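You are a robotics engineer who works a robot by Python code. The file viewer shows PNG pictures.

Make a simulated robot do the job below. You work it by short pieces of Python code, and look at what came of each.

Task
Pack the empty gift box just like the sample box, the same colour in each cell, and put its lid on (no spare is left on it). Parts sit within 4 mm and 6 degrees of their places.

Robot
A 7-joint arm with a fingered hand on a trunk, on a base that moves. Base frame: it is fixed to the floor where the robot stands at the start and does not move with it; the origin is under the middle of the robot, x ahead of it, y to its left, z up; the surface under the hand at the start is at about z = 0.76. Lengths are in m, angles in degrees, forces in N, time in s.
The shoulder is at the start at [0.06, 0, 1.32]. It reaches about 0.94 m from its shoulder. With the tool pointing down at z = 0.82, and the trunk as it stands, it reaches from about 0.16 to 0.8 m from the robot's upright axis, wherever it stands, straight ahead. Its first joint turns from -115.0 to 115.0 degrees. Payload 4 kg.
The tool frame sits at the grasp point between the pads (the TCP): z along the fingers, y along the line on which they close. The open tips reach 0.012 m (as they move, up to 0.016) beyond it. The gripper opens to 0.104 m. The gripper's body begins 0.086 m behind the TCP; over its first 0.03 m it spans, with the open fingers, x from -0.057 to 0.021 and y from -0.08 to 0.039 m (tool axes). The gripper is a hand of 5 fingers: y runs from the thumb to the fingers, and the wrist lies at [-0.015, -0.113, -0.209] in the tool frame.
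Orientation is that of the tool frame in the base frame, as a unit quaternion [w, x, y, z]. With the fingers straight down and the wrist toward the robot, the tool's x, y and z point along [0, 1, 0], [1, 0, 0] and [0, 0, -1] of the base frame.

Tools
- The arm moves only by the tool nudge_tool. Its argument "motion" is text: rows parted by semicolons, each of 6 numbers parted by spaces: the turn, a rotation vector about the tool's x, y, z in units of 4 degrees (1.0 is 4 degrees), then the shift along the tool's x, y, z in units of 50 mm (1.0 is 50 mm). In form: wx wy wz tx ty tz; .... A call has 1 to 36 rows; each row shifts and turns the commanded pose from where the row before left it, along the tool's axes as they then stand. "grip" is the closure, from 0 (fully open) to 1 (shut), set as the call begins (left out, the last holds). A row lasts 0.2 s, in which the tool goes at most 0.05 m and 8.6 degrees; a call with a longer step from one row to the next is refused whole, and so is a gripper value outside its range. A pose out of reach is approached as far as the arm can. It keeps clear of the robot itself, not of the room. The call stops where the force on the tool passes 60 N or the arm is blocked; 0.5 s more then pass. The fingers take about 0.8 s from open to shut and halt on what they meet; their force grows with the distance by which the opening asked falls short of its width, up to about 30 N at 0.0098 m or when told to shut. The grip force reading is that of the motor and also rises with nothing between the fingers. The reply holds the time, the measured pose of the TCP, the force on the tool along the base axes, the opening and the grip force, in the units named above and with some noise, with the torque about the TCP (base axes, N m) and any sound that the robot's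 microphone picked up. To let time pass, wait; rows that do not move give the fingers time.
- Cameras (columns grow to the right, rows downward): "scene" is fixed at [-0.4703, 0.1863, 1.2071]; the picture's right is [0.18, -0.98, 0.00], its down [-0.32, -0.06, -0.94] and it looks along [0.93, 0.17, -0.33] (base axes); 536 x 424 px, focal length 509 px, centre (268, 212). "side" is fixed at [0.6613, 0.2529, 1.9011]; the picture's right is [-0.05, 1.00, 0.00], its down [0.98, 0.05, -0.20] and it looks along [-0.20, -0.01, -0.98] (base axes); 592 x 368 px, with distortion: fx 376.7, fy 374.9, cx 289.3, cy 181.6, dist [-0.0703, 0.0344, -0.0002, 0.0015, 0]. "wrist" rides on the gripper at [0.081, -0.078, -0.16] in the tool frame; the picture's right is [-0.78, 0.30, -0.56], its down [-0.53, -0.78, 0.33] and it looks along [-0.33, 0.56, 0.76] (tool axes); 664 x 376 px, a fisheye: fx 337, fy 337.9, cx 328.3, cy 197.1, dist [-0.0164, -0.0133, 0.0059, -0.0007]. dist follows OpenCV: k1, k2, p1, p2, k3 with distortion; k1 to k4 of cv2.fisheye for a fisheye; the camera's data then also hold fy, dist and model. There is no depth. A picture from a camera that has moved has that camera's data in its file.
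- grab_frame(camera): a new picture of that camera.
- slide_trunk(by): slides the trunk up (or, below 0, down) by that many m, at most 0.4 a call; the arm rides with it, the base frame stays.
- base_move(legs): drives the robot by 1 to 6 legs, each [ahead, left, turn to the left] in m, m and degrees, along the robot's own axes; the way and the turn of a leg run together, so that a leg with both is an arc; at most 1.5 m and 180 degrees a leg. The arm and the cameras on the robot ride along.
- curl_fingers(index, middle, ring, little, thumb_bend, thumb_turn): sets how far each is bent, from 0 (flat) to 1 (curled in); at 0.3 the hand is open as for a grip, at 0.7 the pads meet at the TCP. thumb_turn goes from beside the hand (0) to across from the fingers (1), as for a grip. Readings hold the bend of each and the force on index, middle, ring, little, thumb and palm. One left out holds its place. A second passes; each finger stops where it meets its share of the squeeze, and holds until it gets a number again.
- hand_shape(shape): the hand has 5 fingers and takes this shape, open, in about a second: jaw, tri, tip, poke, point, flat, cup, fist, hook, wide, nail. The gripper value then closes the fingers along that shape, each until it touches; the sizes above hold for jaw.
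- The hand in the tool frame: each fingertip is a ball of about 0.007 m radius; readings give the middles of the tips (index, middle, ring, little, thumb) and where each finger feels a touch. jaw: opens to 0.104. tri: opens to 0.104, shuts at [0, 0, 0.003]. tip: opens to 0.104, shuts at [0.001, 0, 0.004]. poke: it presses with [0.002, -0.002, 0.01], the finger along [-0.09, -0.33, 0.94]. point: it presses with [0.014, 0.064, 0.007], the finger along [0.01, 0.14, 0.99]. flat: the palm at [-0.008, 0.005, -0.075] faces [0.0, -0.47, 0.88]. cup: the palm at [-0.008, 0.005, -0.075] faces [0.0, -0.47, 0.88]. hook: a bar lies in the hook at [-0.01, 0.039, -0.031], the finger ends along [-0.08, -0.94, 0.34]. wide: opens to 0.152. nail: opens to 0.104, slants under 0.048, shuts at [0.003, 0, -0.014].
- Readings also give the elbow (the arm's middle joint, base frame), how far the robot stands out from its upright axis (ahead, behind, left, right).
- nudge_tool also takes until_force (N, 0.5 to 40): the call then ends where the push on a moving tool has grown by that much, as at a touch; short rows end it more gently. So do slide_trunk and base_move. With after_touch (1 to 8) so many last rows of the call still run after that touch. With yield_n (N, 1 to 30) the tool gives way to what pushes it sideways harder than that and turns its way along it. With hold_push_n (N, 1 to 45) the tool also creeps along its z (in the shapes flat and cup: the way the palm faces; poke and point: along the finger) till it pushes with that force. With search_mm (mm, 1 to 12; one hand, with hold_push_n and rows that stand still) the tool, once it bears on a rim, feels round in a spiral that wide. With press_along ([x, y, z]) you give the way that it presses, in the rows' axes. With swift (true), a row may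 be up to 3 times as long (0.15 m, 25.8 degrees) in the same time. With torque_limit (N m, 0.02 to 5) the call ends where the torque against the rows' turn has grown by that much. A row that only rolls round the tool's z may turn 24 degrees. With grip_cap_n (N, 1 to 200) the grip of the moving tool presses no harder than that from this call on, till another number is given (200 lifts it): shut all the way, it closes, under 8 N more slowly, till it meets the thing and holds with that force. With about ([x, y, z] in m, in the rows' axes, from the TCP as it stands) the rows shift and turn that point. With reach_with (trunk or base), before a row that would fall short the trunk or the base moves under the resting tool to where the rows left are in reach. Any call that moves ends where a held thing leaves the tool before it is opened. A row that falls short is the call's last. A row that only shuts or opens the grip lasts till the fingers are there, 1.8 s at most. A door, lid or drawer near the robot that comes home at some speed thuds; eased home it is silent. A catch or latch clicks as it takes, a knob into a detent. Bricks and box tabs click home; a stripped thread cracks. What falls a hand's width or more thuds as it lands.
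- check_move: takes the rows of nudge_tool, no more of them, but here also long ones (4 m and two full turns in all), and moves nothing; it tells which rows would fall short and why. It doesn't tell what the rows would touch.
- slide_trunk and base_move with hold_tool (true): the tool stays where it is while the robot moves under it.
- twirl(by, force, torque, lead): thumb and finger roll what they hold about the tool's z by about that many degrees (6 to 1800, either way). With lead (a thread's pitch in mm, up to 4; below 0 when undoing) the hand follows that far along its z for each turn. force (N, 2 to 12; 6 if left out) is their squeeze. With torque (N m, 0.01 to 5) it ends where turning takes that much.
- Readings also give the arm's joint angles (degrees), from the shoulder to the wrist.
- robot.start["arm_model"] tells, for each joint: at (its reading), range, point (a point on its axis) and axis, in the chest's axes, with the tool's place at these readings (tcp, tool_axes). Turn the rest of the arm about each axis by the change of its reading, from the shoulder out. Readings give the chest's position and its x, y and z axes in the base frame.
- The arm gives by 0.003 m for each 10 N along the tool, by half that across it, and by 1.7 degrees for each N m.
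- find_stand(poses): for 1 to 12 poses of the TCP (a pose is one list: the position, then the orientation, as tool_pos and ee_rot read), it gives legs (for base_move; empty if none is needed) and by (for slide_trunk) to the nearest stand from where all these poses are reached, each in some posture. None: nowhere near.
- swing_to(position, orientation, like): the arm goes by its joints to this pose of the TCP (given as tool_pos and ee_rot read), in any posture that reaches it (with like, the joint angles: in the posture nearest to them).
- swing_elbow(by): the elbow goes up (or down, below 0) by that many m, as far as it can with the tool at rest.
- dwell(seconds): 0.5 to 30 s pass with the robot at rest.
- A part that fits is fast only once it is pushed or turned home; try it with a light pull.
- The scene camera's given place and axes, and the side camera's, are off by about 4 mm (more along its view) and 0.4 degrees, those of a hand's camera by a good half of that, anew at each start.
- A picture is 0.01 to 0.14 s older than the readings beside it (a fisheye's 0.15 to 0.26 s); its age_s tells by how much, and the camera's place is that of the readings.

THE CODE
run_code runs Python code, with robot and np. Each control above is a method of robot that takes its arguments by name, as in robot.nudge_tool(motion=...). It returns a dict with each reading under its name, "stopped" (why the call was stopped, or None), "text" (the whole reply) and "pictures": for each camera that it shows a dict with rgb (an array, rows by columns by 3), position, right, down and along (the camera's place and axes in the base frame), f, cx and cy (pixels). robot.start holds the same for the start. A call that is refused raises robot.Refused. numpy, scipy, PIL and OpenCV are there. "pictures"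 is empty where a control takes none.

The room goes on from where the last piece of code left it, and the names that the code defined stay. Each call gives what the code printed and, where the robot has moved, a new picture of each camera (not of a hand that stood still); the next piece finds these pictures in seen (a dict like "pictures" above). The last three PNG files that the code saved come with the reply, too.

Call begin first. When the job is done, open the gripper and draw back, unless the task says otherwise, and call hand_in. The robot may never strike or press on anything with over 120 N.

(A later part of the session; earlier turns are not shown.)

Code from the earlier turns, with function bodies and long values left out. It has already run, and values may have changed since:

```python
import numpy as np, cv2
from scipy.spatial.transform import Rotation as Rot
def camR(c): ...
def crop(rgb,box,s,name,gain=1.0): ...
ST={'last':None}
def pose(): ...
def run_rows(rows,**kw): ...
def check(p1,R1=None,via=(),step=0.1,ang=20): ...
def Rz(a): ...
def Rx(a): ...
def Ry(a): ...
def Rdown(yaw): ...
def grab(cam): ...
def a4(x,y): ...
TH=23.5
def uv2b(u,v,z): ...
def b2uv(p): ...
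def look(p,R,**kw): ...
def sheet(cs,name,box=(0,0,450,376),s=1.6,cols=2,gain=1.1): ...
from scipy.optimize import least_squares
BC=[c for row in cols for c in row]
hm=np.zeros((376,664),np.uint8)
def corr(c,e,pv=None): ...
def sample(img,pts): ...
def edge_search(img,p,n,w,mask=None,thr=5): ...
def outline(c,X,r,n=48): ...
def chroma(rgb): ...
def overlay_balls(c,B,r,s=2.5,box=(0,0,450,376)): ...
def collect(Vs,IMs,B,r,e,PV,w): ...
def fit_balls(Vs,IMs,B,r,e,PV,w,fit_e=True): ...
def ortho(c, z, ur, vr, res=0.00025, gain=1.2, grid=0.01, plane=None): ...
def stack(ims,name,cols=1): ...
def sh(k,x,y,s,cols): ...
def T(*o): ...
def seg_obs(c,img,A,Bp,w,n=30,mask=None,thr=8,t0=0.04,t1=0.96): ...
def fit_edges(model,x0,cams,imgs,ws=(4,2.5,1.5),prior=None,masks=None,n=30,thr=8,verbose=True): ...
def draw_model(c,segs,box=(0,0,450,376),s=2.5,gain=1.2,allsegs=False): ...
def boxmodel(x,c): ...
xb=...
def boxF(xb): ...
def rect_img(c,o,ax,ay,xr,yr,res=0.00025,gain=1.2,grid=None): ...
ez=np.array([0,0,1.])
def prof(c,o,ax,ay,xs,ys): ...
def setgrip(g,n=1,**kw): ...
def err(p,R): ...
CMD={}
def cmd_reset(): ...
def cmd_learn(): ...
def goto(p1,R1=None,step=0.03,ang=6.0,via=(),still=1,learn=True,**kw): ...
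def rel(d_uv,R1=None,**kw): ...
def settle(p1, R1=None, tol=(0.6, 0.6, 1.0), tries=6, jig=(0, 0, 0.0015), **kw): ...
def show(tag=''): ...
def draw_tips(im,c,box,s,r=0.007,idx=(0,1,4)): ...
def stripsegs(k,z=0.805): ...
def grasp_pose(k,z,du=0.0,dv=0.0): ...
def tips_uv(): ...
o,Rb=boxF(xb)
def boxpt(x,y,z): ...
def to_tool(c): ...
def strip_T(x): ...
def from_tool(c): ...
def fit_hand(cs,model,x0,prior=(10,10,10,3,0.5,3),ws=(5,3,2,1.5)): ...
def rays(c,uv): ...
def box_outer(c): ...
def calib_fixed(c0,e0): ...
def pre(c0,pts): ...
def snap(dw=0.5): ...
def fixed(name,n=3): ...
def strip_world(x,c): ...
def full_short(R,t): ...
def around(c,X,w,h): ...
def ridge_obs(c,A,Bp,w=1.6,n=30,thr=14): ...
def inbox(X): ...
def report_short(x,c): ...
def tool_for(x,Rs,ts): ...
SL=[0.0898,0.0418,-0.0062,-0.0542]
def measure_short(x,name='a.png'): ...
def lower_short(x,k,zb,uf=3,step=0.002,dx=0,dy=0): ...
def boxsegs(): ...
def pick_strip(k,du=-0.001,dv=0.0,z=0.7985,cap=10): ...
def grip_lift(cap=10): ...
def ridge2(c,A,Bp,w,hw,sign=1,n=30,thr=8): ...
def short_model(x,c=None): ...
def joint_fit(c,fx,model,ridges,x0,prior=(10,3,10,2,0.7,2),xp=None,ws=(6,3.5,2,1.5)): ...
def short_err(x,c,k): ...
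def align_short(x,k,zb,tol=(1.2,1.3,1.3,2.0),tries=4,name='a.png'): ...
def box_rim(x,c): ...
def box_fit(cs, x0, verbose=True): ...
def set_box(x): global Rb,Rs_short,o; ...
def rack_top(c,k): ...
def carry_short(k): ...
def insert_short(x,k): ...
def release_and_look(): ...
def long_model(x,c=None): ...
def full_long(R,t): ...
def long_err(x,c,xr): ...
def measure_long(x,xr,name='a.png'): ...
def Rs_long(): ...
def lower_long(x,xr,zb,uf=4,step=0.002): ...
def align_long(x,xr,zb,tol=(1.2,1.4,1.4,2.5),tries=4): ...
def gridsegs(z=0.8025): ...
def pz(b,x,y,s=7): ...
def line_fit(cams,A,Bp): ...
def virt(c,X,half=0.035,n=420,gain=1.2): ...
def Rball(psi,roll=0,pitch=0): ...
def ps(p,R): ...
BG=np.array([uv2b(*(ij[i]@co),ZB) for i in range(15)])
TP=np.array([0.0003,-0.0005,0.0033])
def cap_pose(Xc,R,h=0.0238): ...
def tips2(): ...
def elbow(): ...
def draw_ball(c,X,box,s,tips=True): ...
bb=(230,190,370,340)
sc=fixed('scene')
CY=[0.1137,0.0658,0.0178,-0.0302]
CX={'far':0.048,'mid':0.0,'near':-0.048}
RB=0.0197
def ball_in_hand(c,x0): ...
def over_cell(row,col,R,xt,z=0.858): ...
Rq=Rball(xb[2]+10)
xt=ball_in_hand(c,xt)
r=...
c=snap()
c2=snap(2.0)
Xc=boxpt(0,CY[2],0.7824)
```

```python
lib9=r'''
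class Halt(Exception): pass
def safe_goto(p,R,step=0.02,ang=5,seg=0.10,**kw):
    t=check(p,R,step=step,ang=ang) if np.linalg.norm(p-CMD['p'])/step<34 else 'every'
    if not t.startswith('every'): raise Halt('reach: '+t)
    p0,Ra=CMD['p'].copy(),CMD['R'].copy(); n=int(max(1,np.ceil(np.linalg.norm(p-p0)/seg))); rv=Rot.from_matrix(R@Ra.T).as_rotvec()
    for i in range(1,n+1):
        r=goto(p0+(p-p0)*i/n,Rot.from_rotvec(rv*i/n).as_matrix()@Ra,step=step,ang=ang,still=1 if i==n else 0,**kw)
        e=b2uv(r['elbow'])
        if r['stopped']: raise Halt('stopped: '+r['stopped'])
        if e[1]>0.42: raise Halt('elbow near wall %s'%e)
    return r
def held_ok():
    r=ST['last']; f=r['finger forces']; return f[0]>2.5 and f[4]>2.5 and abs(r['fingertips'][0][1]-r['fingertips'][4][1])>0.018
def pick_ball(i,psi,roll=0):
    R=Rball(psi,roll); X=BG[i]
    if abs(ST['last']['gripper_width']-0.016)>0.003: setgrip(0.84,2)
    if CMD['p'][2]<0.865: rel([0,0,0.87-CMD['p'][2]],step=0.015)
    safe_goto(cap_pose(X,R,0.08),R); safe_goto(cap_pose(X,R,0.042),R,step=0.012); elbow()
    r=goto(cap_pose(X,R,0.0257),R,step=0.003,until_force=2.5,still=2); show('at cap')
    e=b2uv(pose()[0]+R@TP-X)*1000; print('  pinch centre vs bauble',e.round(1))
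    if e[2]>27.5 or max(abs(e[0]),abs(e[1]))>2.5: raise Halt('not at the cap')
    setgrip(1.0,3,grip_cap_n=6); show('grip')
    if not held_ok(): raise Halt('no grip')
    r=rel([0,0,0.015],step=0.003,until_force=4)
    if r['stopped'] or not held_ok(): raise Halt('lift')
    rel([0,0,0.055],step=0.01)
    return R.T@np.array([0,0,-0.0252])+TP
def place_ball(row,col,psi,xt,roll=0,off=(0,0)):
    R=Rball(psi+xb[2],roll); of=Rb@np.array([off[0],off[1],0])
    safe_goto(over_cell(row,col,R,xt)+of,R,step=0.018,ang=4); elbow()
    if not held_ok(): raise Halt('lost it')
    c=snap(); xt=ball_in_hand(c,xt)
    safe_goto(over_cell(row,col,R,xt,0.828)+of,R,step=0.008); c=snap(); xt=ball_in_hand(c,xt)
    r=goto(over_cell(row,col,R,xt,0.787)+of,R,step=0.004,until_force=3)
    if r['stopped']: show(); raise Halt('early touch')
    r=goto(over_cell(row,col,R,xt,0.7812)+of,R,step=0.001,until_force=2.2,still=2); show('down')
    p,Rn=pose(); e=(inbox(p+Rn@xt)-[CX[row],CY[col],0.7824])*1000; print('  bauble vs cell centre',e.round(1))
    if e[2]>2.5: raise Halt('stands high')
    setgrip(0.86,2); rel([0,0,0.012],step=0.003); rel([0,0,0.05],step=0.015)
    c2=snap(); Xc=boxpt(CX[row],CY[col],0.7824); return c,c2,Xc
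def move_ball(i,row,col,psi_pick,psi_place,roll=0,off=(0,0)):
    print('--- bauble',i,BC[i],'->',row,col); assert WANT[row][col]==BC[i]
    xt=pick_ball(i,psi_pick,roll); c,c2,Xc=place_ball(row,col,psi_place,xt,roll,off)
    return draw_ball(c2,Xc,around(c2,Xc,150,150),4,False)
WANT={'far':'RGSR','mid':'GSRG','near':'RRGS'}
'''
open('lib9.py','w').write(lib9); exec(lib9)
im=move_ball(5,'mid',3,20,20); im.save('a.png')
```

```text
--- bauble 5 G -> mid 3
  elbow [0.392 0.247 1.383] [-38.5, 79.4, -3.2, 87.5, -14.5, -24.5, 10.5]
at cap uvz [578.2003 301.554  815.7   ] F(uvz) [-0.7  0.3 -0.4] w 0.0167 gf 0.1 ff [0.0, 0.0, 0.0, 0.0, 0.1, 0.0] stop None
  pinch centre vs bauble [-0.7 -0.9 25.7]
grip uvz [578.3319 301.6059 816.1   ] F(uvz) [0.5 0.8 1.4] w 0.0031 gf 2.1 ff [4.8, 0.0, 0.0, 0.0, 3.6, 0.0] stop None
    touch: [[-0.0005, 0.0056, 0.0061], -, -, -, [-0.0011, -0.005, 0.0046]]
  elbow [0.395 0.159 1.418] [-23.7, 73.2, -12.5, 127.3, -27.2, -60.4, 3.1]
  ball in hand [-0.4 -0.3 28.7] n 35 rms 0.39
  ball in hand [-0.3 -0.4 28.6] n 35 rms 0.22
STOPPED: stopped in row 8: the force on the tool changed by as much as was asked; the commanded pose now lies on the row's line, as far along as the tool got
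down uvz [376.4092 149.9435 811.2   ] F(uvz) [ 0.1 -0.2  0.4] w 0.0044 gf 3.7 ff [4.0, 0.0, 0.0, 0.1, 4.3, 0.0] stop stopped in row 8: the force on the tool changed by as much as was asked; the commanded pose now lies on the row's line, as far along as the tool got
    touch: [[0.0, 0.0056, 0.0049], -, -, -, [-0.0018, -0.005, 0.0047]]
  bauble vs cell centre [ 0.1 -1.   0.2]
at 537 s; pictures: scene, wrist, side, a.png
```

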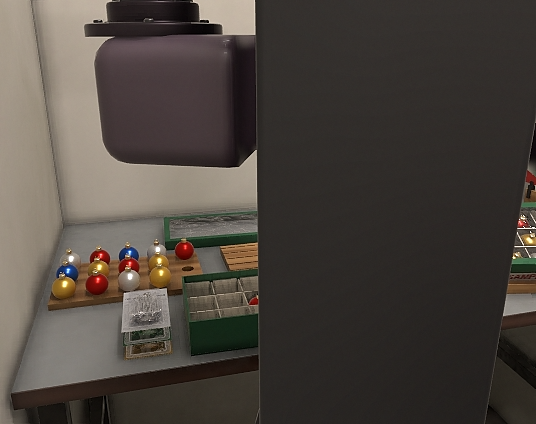

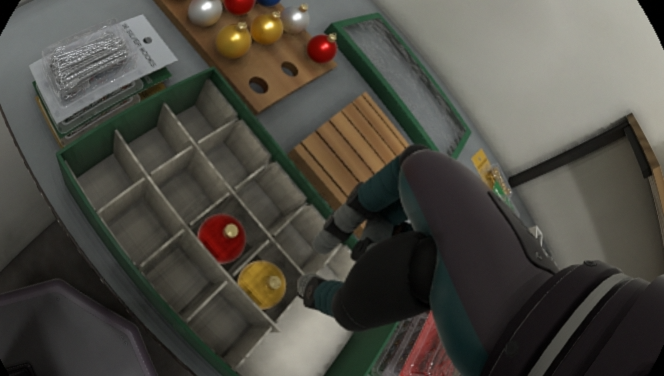

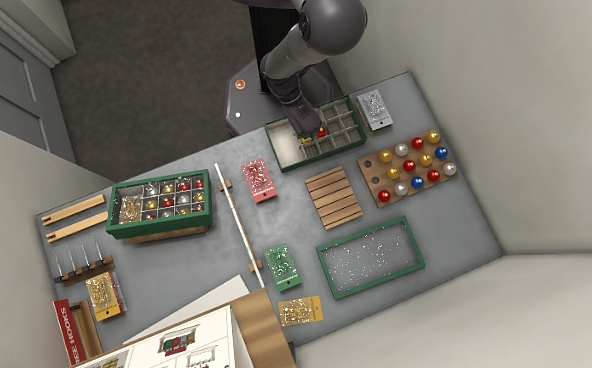

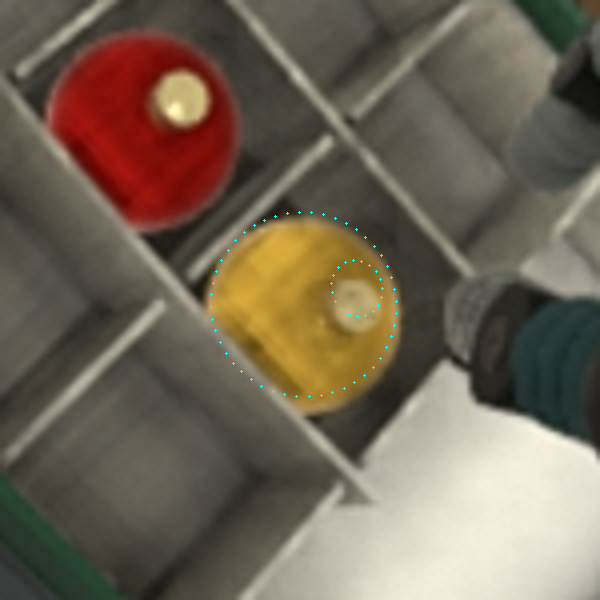

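```python
lib10=r'''
def grid_fit(cs,x0=None,verbose=True,ball=None):
    x0=np.array(xb[:3] if x0 is None else x0,float); x=x0.copy(); z=0.8022
    def model(x):
        R=Rz(TH+x[2]); o_=uv2b(x[0],x[1],0); F=lambda *p:o_+R@np.array(p)
        return [(F(-.07,y,z),F(.07,y,z)) for y in SL]+[(F(s*.024,-.06,z),F(s*.024,.13,z)) for s in (1,-1)]
    for w in (4,2):
        ob=[]
        for c in cs:
            for si,(A,Bp) in enumerate(model(x)):
                q=ridge2(c,A,Bp,w,2.6,1,60,10); q=q[(q[:,0]>3)&(q[:,1]<372)&(q[:,1]>3)&(q[:,0]<660)]
                q=q[(hm[q[:,1].astype(int),q[:,0].astype(int)]==0)&(np.hypot(q[:,0]-310,q[:,1]-265)>48)]
                if len(q)>=6: ob.append((c,si,rays(c,q)@camR(c)))
        def res(x):
            m=model(x); out=[]
            for c,si,rr in ob: n=np.cross(m[si][0]-c['position'],m[si][1]-c['position']); out.append(rr@(n/np.linalg.norm(n))*337)
            o_=np.concatenate(out+[np.zeros(1)]); return np.r_[np.sign(o_)*np.sqrt(2*.5**2*np.log1p((o_/.5)**2/2)),(x-x0)/[.002,.002,.5]]
        s=least_squares(res,x,x_scale=[.001,.001,.1]); x=s.x
    if verbose: print('  grid u %.1f v %.1f yaw %.2f'%(x[0]*1000,x[1]*1000,x[2]),[len(k[2]) for k in ob],'rms %.2f'%np.sqrt(np.mean(s.fun[:-3]**2)))
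    return x
def place_ball(row,col,psi,xt,roll=0,off=(0,0)):
    R=Rball(psi+xb[2],roll); of=Rb@np.array([off[0],off[1],0])
    safe_goto(over_cell(row,col,R,xt)+of,R,step=0.018,ang=4); elbow()
    if not held_ok(): raise Halt('lost it')
    c=snap(); xt=ball_in_hand(c,xt); set_box(0.6*xb[:3]+0.4*grid_fit([c]))
    safe_goto(over_cell(row,col,R,xt,0.828)+of,R,step=0.008); c=snap(); xt=ball_in_hand(c,xt); set_box(0.6*xb[:3]+0.4*grid_fit([c]))
    r=goto(over_cell(row,col,R,xt,0.787)+of,R,step=0.004,until_force=3)
    if r['stopped']: show(); raise Halt('early touch')
    r=goto(over_cell(row,col,R,xt,0.7812)+of,R,step=0.001,until_force=2.2,still=2); show('down')
    p,Rn=pose(); e=(inbox(p+Rn@xt)-[CX[row],CY[col],0.7824])*1000; print('  bauble vs cell centre',e.round(1))
    if e[2]>2.5: raise Halt('stands high')
    setgrip(0.86,2); rel([0,0,0.012],step=0.003); rel([0,0,0.05],step=0.015)
    c2=snap(); Xc=boxpt(CX[row],CY[col],0.7824); return c,c2,Xc
'''
open('lib10.py','w').write(lib10); exec(lib10)
exec(lib9[lib9.index('def pick_ball'):lib9.index('def place_ball')].replace('grip_cap_n=6','grip_cap_n=8'))
grid_fit([c2]); set_box(grid_fit([snap(0),c2]))
ims=[move_ball(10,'far',3,30,65)]
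ims.append(move_ball(1,'near',2,30,60)); stack(ims,'a.png',2)
```

```text
grid u 376.3 v 180.8 yaw -0.17 [54, 49, 28, 39, 53] rms 0.20
  grid u 376.0 v 180.1 yaw -0.20 [54, 53, 45, 6, 41, 56, 54, 50, 29, 37, 52] rms 0.51
--- bauble 10 R -> far 3
  elbow [0.405 0.186 1.362] [-28.1, 82.6, 6.7, 74.3, -40.6, -13.8, 16.0]
at cap uvz [633.5156 303.1276 815.3   ] F(uvz) [-0.4 -1.2  0.3] w 0.0122 gf 0.1 ff [0.1, 0.0, 0.1, 0.0, 0.0, 0.0] stop None
  pinch centre vs bauble [-1.6 -1.2 25.3]
grip uvz [633.3322 303.2074 815.3   ] F(uvz) [0.  0.  1.5] w 0.0031 gf 3.6 ff [4.8, 0.0, 0.0, 0.1, 4.2, 0.1] stop None
    touch: [[-0.0001, 0.0049, 0.0065], -, -, -, [-0.0001, -0.0063, 0.0047]]
  elbow [0.361 0.036 1.444] [-1.4, 68.1, 2.6, 108.6, -90.3, -34.6, 5.0]
  ball in hand [-1.  -1.3 28.5] n 36 rms 0.40
  grid u 375.7 v 180.1 yaw -0.25 [55, 54, 47, 56, 60, 60] rms 0.24
  ball in hand [-2.2 -1.3 29.1] n 34 rms 0.41
  grid u 375.0 v 180.3 yaw -0.20 [55, 54, 43, 51, 60, 60] rms 0.25
STOPPED: stopped in row 8: the force on the tool changed by as much as was asked; the commanded pose now lies on the row's line, as far along as the tool got
down uvz [421.9717 152.1593 811.4   ] F(uvz) [-0.4 -0.9  1.3] w 0.0022 gf 4.8 ff [5.1, 0.0, 0.1, 0.0, 5.5, 0.0] stop stopped in row 8: the force on the tool changed by as much as was asked; the commanded pose now lies on the row's line, as far along as the tool got
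    touch: [[0.001, 0.0045, 0.005], -, -, -, [-0.0014, -0.0069, 0.0042]]
  bauble vs cell centre [ 0.1  0.2 -0.1]
--- bauble 1 G -> near 2
  elbow [0.39  0.242 1.387] [-37.7, 78.0, 5.8, 94.6, -8.6, -28.9, -7.8]
at cap uvz [519.8242 357.1419 815.5   ] F(uvz) [-0.4  0.2  0.8] w 0.0131 gf 0.1 ff [0.0, 0.0, 0.0, 0.0, 0.1, 0.1] stop None
  pinch centre vs bauble [-1.4  0.1 25.5]
grip uvz [520.4821 357.4011 815.4   ] F(uvz) [0.2 0.2 0.9] w 0.0015 gf 8.2 ff [9.5, 0.1, 0.0, 0.1, 8.3, 0.0] stop None
    touch: [[-0.001, 0.0067, 0.0055], -, -, -, [-0.001, -0.0064, 0.0052]]
  elbow [0.384 0.087 1.433] [-11.5, 70.5, -3.3, 126.1, -57.4, -46.9, -20.9]
  ball in hand [-1.9 -0.8 28.4] n 34 rms 0.53
  grid u 374.7 v 180.0 yaw -0.28 [42, 7, 14, 17, 21] rms 0.23
  ball in hand [-1.2 -1.  28. ] n 35 rms 0.39
  grid u 375.8 v 180.7 yaw -0.28 [29, 20] rms 0.23
STOPPED: stopped in row 7: the force on the tool changed by as much as was asked; the commanded pose now lies on the row's line, as far along as the tool got
down uvz [327.8456 198.7568 811.1   ] F(uvz) [-0.7  0.5 -0.4] w 0.0002 gf 4.4 ff [5.1, 0.0, 0.1, 0.0, 5.5, 0.0] stop stopped in row 7: the force on the tool changed by as much as was asked; the commanded pose now lies on the row's line, as far along as the tool got
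    touch: [[-0.0003, 0.0055, 0.0048], -, -, -, [-0.0011, -0.0059, 0.0053]]
  bauble vs cell centre [ 0.8 -1.   0.7]
at 601 s; pictures: scene, wrist, side, a.png
```

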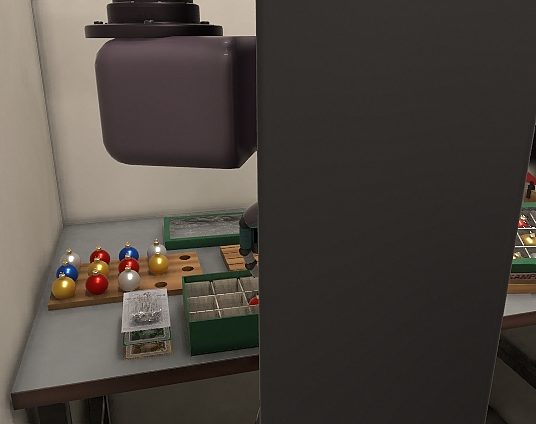

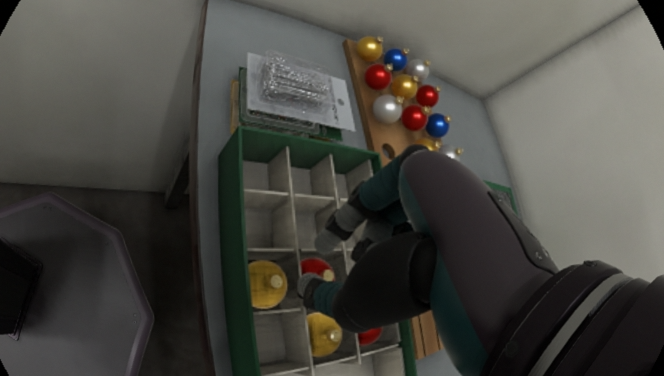

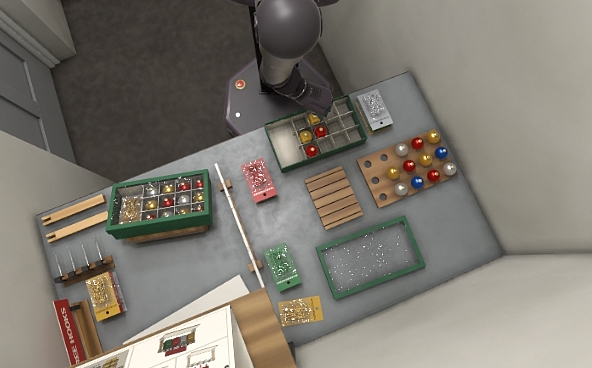

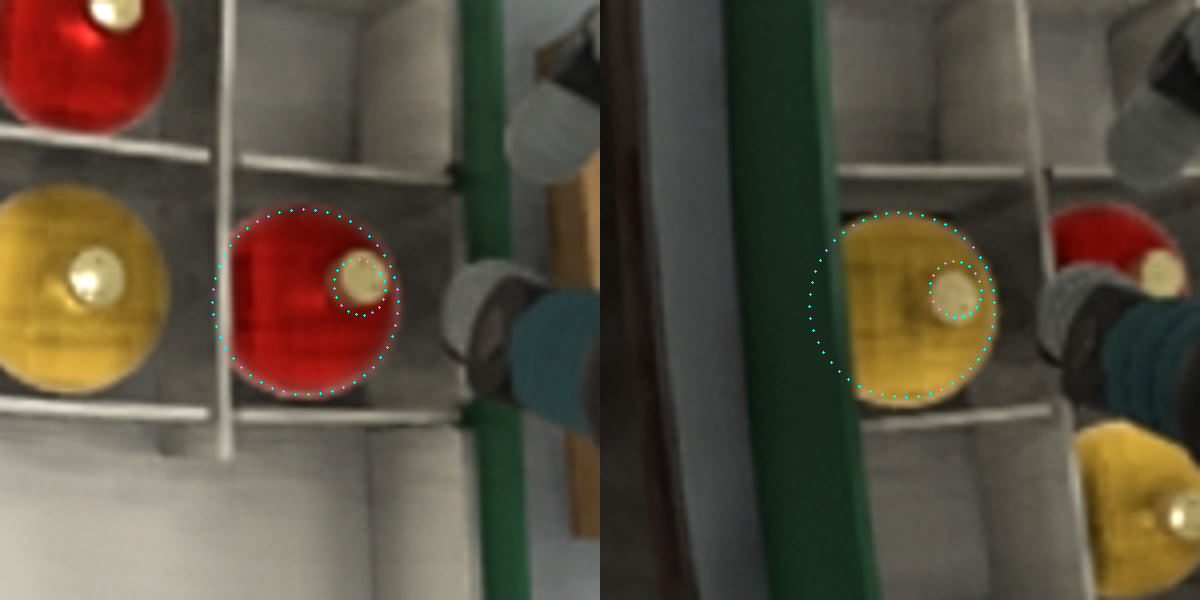

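```python
lib11=r'''
TP=np.array([-0.0004,-0.0006,0.0033]); ZB=0.7872; BG[:,2]=ZB
def pick_ball(i,psi,roll=0):
    R=Rball(psi,roll); X=BG[i].copy()
    if CMD['p'][2]<0.865: rel([0,0,0.87-CMD['p'][2]],step=0.015)
    setgrip(0.8,2)
    safe_goto(cap_pose(X,R,0.08),R); safe_goto(cap_pose(X,R,0.042),R,step=0.012); elbow()
    for k in range(4):
        r=goto(cap_pose(X,R,0.0252),R,step=0.003,until_force=2.5,still=2)
        if r['stopped']: show('at cap')
        c=snap(); xt=ball_in_hand(c,c['R'].T@(BG[i]-c['p']))
        d=c['R']@(xt-TP); print('  bauble from pinch centre',(b2uv(d)*1000).round(1))
        if np.hypot(d[0],d[1])<0.0009 and -0.0268<d[2]<-0.0238: break
        if np.hypot(d[0],d[1])>0.005: raise Halt('not at the cap')
        X[:2]+=0.6*d[:2]
        if k<3: goto(cap_pose(X,R,0.029),R,step=0.003)
    setgrip(1.0,4,grip_cap_n=8); show('grip')
    if not held_ok(): raise Halt('no grip')
    r=rel([0,0,0.015],step=0.003,until_force=4)
    if r['stopped'] or not held_ok(): raise Halt('lift')
    rel([0,0,0.055],step=0.01)
    return R.T@np.array([0,0,-0.0252])+TP
'''
open('lib11.py','w').write(lib11); exec(lib11)
ims=[move_ball(11,'far',2,30,65)]
ims.append(move_ball(2,'near',3,30,60)); stack(ims,'a.png',2)
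```

```text
--- bauble 11 S -> far 2
  elbow [0.406 0.212 1.358] [-32.7, 83.5, 9.4, 71.7, -23.4, -10.8, 1.8]
  ball in hand [-1.5 -1.4 27.4] n 32 rms 0.31
  bauble from pinch centre [ -0.1  -1.4 -24.1]
  ball in hand [-0.3 -0.5 28.4] n 35 rms 0.30
  bauble from pinch centre [  0.    0.1 -25.1]
grip uvz [633.6047 360.0099 816.6   ] F(uvz) [1.5 0.9 1.1] w 0.002 gf 3.1 ff [5.9, 0.0, 0.0, 0.0, 4.6, 0.0] stop None
    touch: [[-0.0003, 0.0058, 0.0071], -, -, -, [0.0002, -0.0056, 0.004]]
  elbow [ 0.345 -0.013  1.43 ] [7.3, 71.3, 19.2, 110.4, -85.7, -19.1, -3.9]
  ball in hand [ 0.3 -1.6 28.1] n 35 rms 0.38
  grid u 375.0 v 180.9 yaw -0.27 [56, 47, 54, 23, 59, 59] rms 0.24
  ball in hand [ 0.5 -1.7 27.8] n 35 rms 0.28
  grid u 375.3 v 180.4 yaw -0.17 [56, 41, 46, 58, 57] rms 0.26
STOPPED: stopped in row 8: the force on the tool changed by as much as was asked; the commanded pose now lies on the row's line, as far along as the tool got
down uvz [425.5016 199.1491 809.6   ] F(uvz) [-0.5 -0.3  0.4] w 0.0041 gf 4.7 ff [5.1, 0.1, 0.0, 0.0, 5.3, 0.1] stop stopped in row 8: the force on the tool changed by as much as was asked; the commanded pose now lies on the row's line, as far along as the tool got
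    touch: [[-0.0001, 0.0047, 0.0053], -, -, -, [-0.0002, -0.0059, 0.0049]]
  bauble vs cell centre [ 1.  -0.3 -0.6]
--- bauble 2 S -> near 3
  elbow [0.386 0.27  1.385] [-42.7, 78.8, 9.0, 90.5, 3.5, -25.9, -15.8]
  ball in hand [-2.2 -2.3 28.9] n 32 rms 0.20
  bauble from pinch centre [ -0.6  -2.4 -25.6]
  ball in hand [-0.7 -0.8 30. ] n 35 rms 0.26
  bauble from pinch centre [ -0.   -0.4 -26.7]
grip uvz [519.0401 412.7682 817.2   ] F(uvz) [ 1.   0.2 -0.3] w 0.0026 gf 3.2 ff [4.1, 0.0, 0.0, 0.0, 3.7, 0.0] stop None
    touch: [[-0.0008, 0.0036, 0.0057], -, -, -, [-0.0019, -0.0055, 0.003]]
  elbow [0.356 0.016 1.436] [2.2, 70.3, -1.3, 123.7, -69.4, -41.4, -21.3]
  ball in hand [-0.8 -2.2 28.1] n 33 rms 0.39
  grid u 376.0 v 180.7 yaw -0.22 [46, 38, 7, 13, 28, 34] rms 0.24
  ball in hand [-0.9 -2.2 27.9] n 35 rms 0.23
  grid u 375.5 v 180.4 yaw -0.17 [52, 28, 8, 17, 36] rms 0.25
STOPPED: stopped in row 6: the force on the tool changed by as much as was asked; the commanded pose now lies on the row's line, as far along as the tool got
down uvz [326.6243 153.8164 811.1   ] F(uvz) [0.3 0.3 0.7] w 0.0024 gf 4.3 ff [4.7, 0.0, 0.0, 0.0, 4.5, 0.0] stop stopped in row 6: the force on the tool changed by as much as was asked; the commanded pose now lies on the row's line, as far along as the tool got
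    touch: [[-0.0006, 0.0039, 0.0037], -, -, -, [-0.0007, -0.0048, 0.0032]]
  bauble vs cell centre [-1.2  0.9  0.8]
at 669 s; pictures: scene, wrist, side, a.png
```

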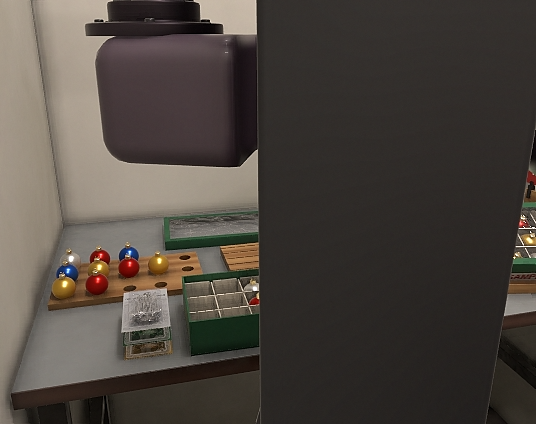

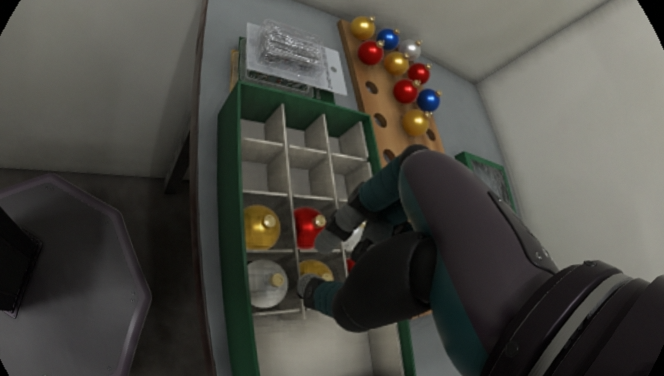

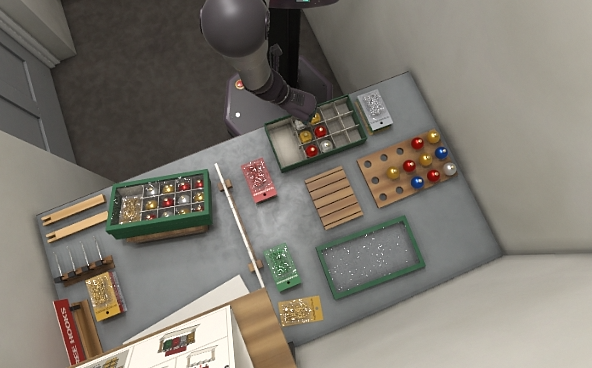

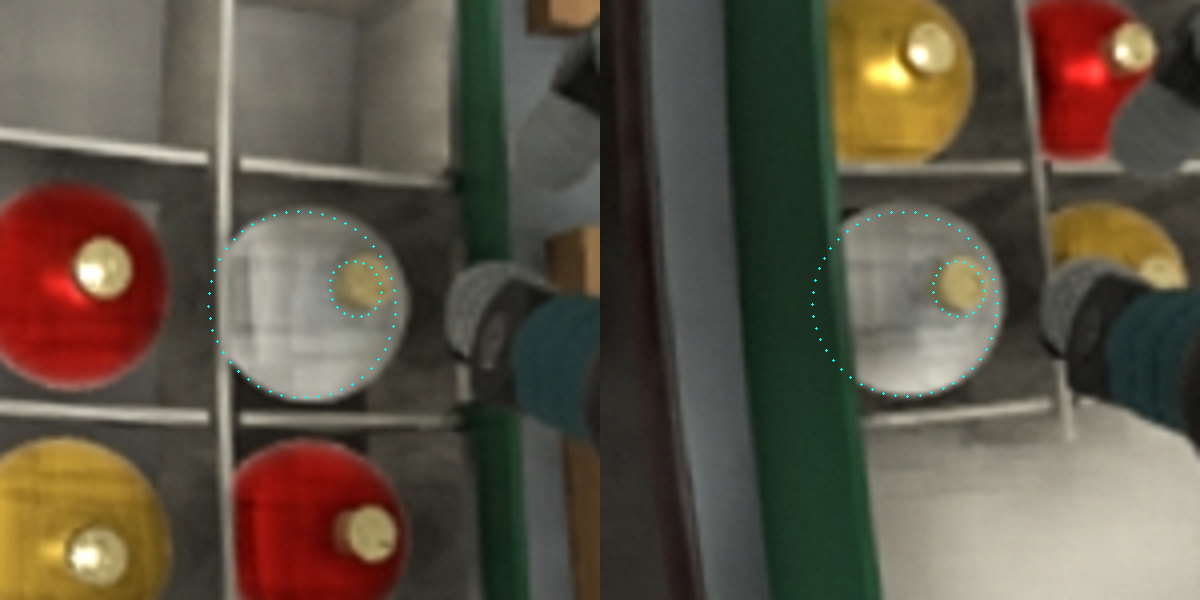

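```python
ims=[move_ball(6,'far',1,30,65)]
Rt=Rball(-45,15); print(check(over_cell('far',0,Rt,np.array([0,0,.028]),0.782),Rt,via=[(over_cell('far',0,Rt,np.array([0,0,.028])),Rt)],step=0.02,ang=6))
stack(ims,'a.png',2)
```

```text
--- bauble 6 G -> far 1
  elbow [0.402 0.218 1.377] [-33.2, 80.3, 9.4, 84.0, -11.7, -19.3, -9.5]
  ball in hand [-1.4 -0.9 27.9] n 32 rms 0.25
  bauble from pinch centre [  0.2  -0.9 -24.6]
  ball in hand [-0.7 -1.7 27.8] n 33 rms 0.25
  bauble from pinch centre [ -0.7  -0.9 -24.5]
  ball in hand [-0.8  0.1 28.6] n 33 rms 0.26
  bauble from pinch centre [  0.9   0.1 -25.3]
grip uvz [576.3596 358.5121 817.9   ] F(uvz) [1.3 0.9 3.1] w 0.003 gf 8.1 ff [9.2, 0.1, 0.1, 0.0, 7.3, 0.0] stop None
    touch: [[0.0008, 0.0048, 0.006], -, -, -, [-0.0014, -0.006, 0.0038]]
  elbow [0.364 0.017 1.428] [1.3, 72.1, 21.5, 111.8, -66.3, -17.8, -17.6]
  ball in hand [-1.5 -2.3 28.4] n 35 rms 0.42
  grid u 374.8 v 180.8 yaw -0.20 [45, 55, 6, 35, 43] rms 0.24
  ball in hand [-2.4 -2.8 28.6] n 35 rms 0.28
  grid u 376.0 v 180.2 yaw -0.13 [40, 49, 26, 41] rms 0.21
STOPPED: stopped in row 8: the force on the tool changed by as much as was asked; the commanded pose now lies on the row's line, as far along as the tool got
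down uvz [421.2962 248.4118 810.5   ] F(uvz) [-0.1 -0.1  0.3] w 0.0034 gf 5.1 ff [4.6, 0.1, 0.0, 0.0, 4.0, 0.0] stop stopped in row 8: the force on the tool changed by as much as was asked; the commanded pose now lies on the row's line, as far along as the tool got
    touch: [[0.0004, 0.0038, 0.0039], -, -, -, [-0.0009, -0.0064, 0.0029]]
  bauble vs cell centre [-1.5 -1.3 -0.5]
every row is in reach
fingertips at the last pose, as now bent (base frame): [[0.283, 0.429, 0.805], [0.259, 0.416, 0.852], [0.248, 0.4, 0.857], [0.243, 0.389, 0.86], [0.254, 0.44, 0.806]]
at 709 s; pictures: scene, wrist, side, a.png
```

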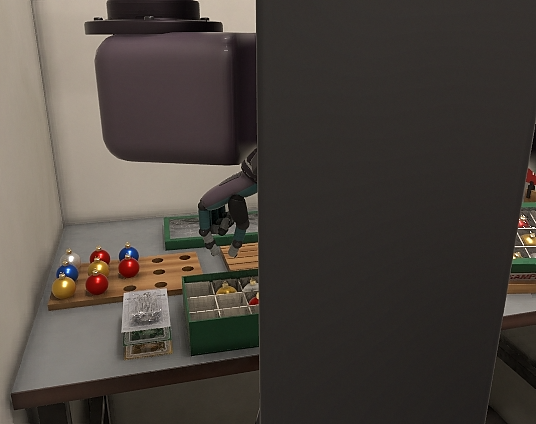

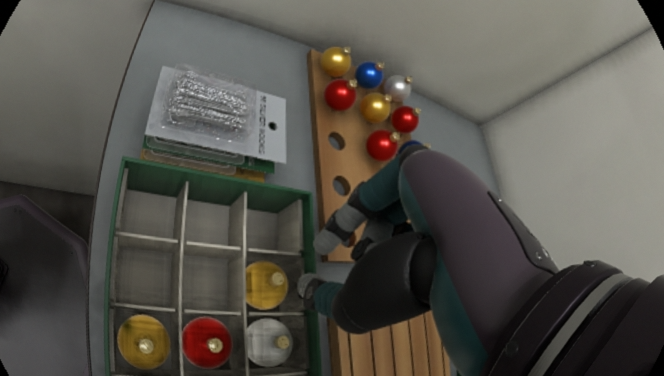

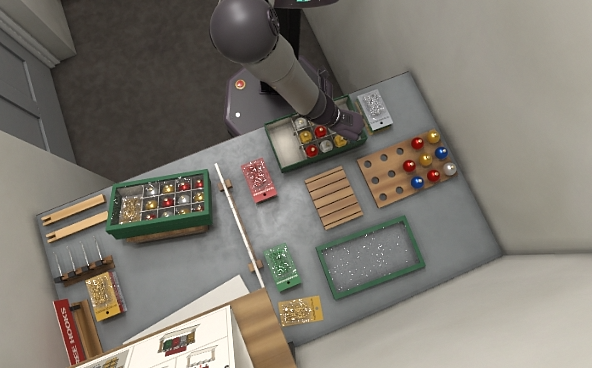

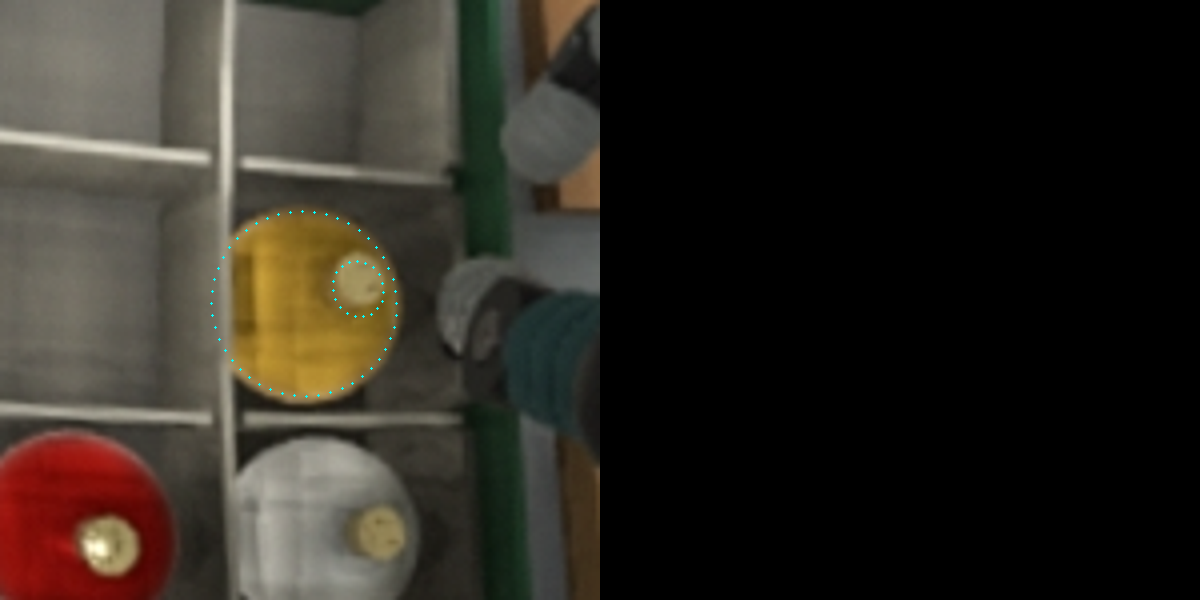

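```python
lib12=r'''
def upright(R,xt,g=0.8):
    d=R@(xt-TP); d/=np.linalg.norm(d); ax=np.cross(d,[0,0,-1.]); return Rot.from_rotvec(ax*g).as_matrix()@R
def place_ball(row,col,psi,xt,roll=0,off=(0,0)):
    R1=Rball(psi+xb[2],roll); of=Rb@np.array([off[0],off[1],0])
    safe_goto(over_cell(row,col,R1,xt)+of,R1,step=0.018,ang=4,seg=0.06); elbow()
    if not held_ok(): raise Halt('lost it')
    c=snap(); xt=ball_in_hand(c,xt); set_box(0.6*xb[:3]+0.4*grid_fit([c])); R=upright(R1,xt)
    safe_goto(over_cell(row,col,R,xt,0.828)+of,R,step=0.008,ang=1); c=snap(); xt=ball_in_hand(c,xt); set_box(0.6*xb[:3]+0.4*grid_fit([c])); R=upright(R1,xt)
    r=goto(over_cell(row,col,R,xt,0.787)+of,R,step=0.004,until_force=3)
    if r['stopped']: show(); raise Halt('early touch')
    r=goto(over_cell(row,col,R,xt,0.7812)+of,R,step=0.001,until_force=2.2,still=2); show('down')
    p,Rn=pose(); e=(inbox(p+Rn@xt)-[CX[row],CY[col],0.7824])*1000; print('  bauble vs cell centre',e.round(1))
    if e[2]>2.5: raise Halt('stands high')
    setgrip(0.86,2); show('open'); rel([0,0,0.012],step=0.003); rel([0,0,0.05],step=0.015)
    c2=snap(); Xc=boxpt(CX[row],CY[col],0.7824); return c,c2,Xc
'''
open('lib12.py','w').write(lib12); exec(lib12)
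ims=[move_ball(7,'far',0,20,-45,roll=15,off=(-0.0005,-0.0005))]; stack(ims,'a.png',1)
```

```text
--- bauble 7 R -> far 0
  elbow [0.41  0.188 1.351] [-28.6, 84.6, 19.4, 79.7, -12.5, -17.2, -0.7]
  ball in hand [-8.4 -0.4 27.2] n 28 rms 0.37
  bauble from pinch centre [  0.7  -1.4 -25.2]
  ball in hand [-8.1 -0.5 27.4] n 28 rms 0.36
  bauble from pinch centre [  0.5  -1.1 -25.3]
  ball in hand [-8.  -0.4 28.9] n 29 rms 0.34
  bauble from pinch centre [  0.5  -0.6 -26.6]
grip uvz [577.908  413.2332 817.1   ] F(uvz) [0.6 0.2 0.6] w 0.005 gf 8.0 ff [7.6, 0.0, 0.0, 0.1, 7.6, 0.0] stop None
    touch: [[-0.0001, 0.0039, 0.0053], -, -, -, [-0.0018, -0.0058, 0.0043]]
  elbow [0.378 0.261 1.419] [-41.8, 73.3, 15.9, 116.7, 52.4, -57.3, 21.1]
  ball in hand [-5.3 -1.1 27.8] n 29 rms 0.38
  grid u 375.6 v 180.4 yaw -0.17 [] rms 0.00
  ball in hand [-6.2 -1.  28.1] n 31 rms 0.37
  grid u 375.6 v 180.4 yaw -0.17 [] rms 0.00
STOPPED: stopped in row 7: the force on the tool changed by as much as was asked; the commanded pose now lies on the row's line, as far along as the tool got
down uvz [423.283  291.6017 809.8   ] F(uvz) [ 0.4  0.1 -0.2] w 0.0055 gf 8.1 ff [7.3, 0.0, 0.0, 0.0, 7.1, 0.0] stop stopped in row 7: the force on the tool changed by as much as was asked; the commanded pose now lies on the row's line, as far along as the tool got
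    touch: [[0.0002, 0.0039, 0.0032], -, -, -, [0.0001, -0.0067, 0.0034]]
  bauble vs cell centre [-0.7 -1.6 -1.4]
open uvz [423.1913 291.6416 809.9   ] F(uvz) [-0.1  0.4  0.4] w 0.0123 gf 0.0 ff [0.1, 0.1, 0.0, 0.0, 0.0, 0.0] stop None
at 746 s; pictures: scene, wrist, side, a.png
```

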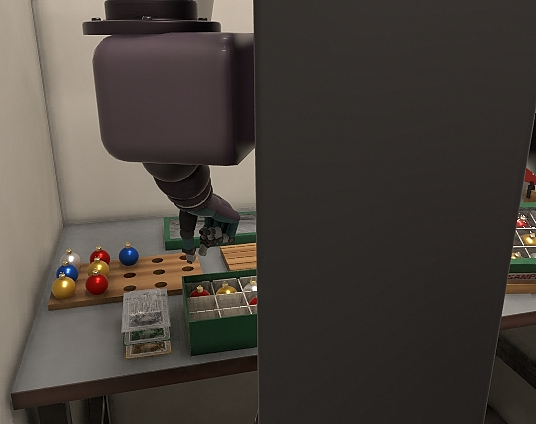

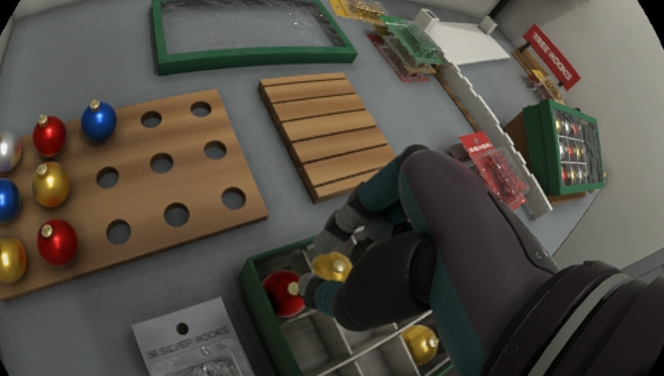

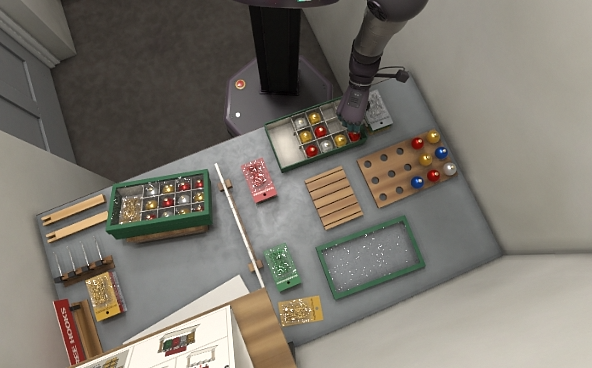

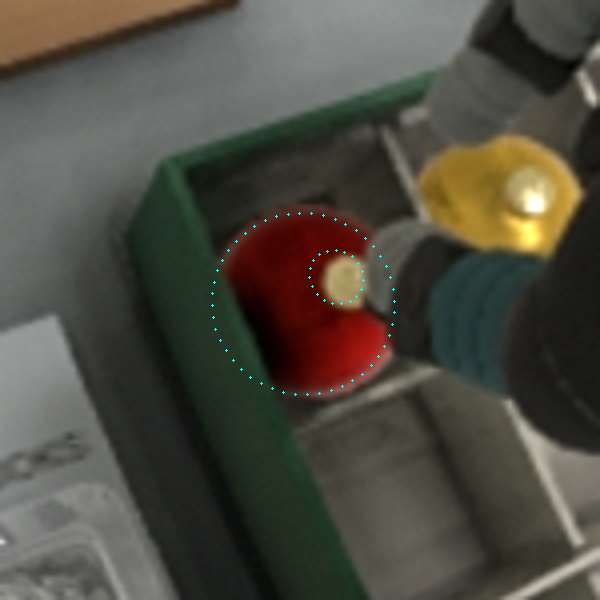

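```python
import inspect
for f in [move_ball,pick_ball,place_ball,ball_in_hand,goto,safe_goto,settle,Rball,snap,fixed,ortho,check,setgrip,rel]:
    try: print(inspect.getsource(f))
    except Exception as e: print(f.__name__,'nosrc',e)
show('now')
print(BC)
print([ (i,np.round(b2uv(BG[i]),4)) for i in [3,4,8,9,12,13,14]])
```

```text
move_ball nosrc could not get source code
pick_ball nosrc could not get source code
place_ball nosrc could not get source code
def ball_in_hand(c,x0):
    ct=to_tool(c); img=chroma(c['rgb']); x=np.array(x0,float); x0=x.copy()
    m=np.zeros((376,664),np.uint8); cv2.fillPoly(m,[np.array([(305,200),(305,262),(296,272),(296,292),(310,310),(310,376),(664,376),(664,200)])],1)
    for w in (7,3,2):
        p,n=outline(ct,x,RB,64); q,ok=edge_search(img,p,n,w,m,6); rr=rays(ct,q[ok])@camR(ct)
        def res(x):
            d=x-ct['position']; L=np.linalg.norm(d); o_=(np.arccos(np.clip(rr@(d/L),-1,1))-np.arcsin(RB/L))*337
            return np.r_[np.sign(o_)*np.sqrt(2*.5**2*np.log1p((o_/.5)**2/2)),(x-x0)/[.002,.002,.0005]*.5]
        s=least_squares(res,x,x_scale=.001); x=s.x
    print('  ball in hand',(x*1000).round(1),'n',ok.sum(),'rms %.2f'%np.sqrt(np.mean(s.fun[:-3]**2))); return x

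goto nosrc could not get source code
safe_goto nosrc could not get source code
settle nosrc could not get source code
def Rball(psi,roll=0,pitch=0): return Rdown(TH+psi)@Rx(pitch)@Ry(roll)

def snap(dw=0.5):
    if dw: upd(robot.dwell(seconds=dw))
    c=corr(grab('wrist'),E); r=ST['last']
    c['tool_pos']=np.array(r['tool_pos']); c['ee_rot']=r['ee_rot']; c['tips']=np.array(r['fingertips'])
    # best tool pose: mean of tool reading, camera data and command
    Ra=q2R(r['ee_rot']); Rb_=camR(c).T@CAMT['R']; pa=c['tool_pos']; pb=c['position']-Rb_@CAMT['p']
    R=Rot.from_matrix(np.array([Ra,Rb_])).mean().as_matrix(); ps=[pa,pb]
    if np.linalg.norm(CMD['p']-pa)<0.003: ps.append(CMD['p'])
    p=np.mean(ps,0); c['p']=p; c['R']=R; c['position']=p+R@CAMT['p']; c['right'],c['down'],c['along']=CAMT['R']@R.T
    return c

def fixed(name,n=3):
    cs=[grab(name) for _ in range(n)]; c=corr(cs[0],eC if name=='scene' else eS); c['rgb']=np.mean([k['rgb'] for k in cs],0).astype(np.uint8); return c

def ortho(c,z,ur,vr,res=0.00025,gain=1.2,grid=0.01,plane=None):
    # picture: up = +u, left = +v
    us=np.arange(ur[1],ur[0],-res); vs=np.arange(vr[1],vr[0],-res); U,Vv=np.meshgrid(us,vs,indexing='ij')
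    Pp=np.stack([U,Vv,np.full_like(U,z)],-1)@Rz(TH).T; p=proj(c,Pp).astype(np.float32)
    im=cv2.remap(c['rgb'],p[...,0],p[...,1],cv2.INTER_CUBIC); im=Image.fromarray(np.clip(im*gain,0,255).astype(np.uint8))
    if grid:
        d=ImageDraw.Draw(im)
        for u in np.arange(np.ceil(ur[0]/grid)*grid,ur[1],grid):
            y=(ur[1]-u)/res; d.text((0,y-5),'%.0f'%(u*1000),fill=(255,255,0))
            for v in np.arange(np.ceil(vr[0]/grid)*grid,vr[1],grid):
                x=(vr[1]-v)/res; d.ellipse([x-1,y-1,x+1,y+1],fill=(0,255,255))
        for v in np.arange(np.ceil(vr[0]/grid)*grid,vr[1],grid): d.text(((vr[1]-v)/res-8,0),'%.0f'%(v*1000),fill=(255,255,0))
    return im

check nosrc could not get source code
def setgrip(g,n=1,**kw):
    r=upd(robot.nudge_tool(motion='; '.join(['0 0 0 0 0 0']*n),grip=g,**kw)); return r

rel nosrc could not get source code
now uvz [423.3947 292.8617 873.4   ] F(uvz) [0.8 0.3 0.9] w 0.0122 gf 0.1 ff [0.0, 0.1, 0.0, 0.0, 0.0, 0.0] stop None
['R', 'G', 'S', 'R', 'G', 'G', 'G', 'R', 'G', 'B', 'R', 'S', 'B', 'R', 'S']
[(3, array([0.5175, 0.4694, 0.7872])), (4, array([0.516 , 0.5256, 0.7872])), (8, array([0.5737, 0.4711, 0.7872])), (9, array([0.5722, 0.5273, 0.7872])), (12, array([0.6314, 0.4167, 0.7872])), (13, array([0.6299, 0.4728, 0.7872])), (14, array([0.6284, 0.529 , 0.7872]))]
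at 746 s; pictures: none, as the robot has not moved
```

```python
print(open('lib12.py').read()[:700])
try:
    rel([0,0,0.01],step=0.01)
    safe_goto(CMD['p'].copy(),Rball(35,15),ang=5); elbow()
    im=move_ball(3,'near',0,35,35,roll=15,off=(0.0005,-0.0005)); im.save('a.png')
except Halt as e: print('HALT',e)
```

```text
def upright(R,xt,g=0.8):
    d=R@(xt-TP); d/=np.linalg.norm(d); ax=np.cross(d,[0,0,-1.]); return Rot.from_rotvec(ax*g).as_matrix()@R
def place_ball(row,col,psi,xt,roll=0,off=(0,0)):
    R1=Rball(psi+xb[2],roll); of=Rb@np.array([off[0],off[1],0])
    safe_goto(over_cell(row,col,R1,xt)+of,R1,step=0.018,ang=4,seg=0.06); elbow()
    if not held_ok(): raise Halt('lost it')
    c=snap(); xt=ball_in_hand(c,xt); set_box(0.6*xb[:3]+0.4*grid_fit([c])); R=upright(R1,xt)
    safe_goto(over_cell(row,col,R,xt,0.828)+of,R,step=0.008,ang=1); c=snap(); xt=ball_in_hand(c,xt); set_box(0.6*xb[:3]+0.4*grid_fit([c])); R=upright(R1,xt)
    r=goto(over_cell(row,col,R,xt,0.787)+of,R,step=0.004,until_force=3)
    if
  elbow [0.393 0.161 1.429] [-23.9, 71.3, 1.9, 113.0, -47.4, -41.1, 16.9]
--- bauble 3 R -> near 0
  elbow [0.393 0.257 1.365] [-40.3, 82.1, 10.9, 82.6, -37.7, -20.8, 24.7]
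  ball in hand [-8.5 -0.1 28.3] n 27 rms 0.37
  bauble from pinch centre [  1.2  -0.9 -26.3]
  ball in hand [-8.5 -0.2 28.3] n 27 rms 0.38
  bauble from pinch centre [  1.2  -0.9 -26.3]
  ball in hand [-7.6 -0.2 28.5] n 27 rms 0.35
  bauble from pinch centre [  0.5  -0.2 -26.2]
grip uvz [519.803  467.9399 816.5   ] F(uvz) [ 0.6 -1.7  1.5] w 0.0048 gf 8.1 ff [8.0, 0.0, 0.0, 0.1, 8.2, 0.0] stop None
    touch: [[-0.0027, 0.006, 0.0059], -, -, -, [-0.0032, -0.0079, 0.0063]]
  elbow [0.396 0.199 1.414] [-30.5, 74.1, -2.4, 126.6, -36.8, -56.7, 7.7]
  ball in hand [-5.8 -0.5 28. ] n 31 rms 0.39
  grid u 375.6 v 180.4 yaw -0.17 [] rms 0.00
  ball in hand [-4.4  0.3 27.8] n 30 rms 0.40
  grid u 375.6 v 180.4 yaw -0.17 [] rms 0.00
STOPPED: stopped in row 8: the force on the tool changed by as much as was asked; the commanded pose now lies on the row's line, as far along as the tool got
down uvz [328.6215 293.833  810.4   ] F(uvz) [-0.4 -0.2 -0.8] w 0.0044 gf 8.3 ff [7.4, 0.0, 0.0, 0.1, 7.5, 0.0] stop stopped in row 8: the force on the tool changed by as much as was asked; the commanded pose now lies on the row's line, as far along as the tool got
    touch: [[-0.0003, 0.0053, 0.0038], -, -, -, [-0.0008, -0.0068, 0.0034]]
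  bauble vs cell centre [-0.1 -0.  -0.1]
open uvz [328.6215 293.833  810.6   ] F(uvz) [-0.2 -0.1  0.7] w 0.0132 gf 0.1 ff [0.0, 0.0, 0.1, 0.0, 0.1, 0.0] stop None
at 788 s; pictures: scene, wrist, side, a.png
```

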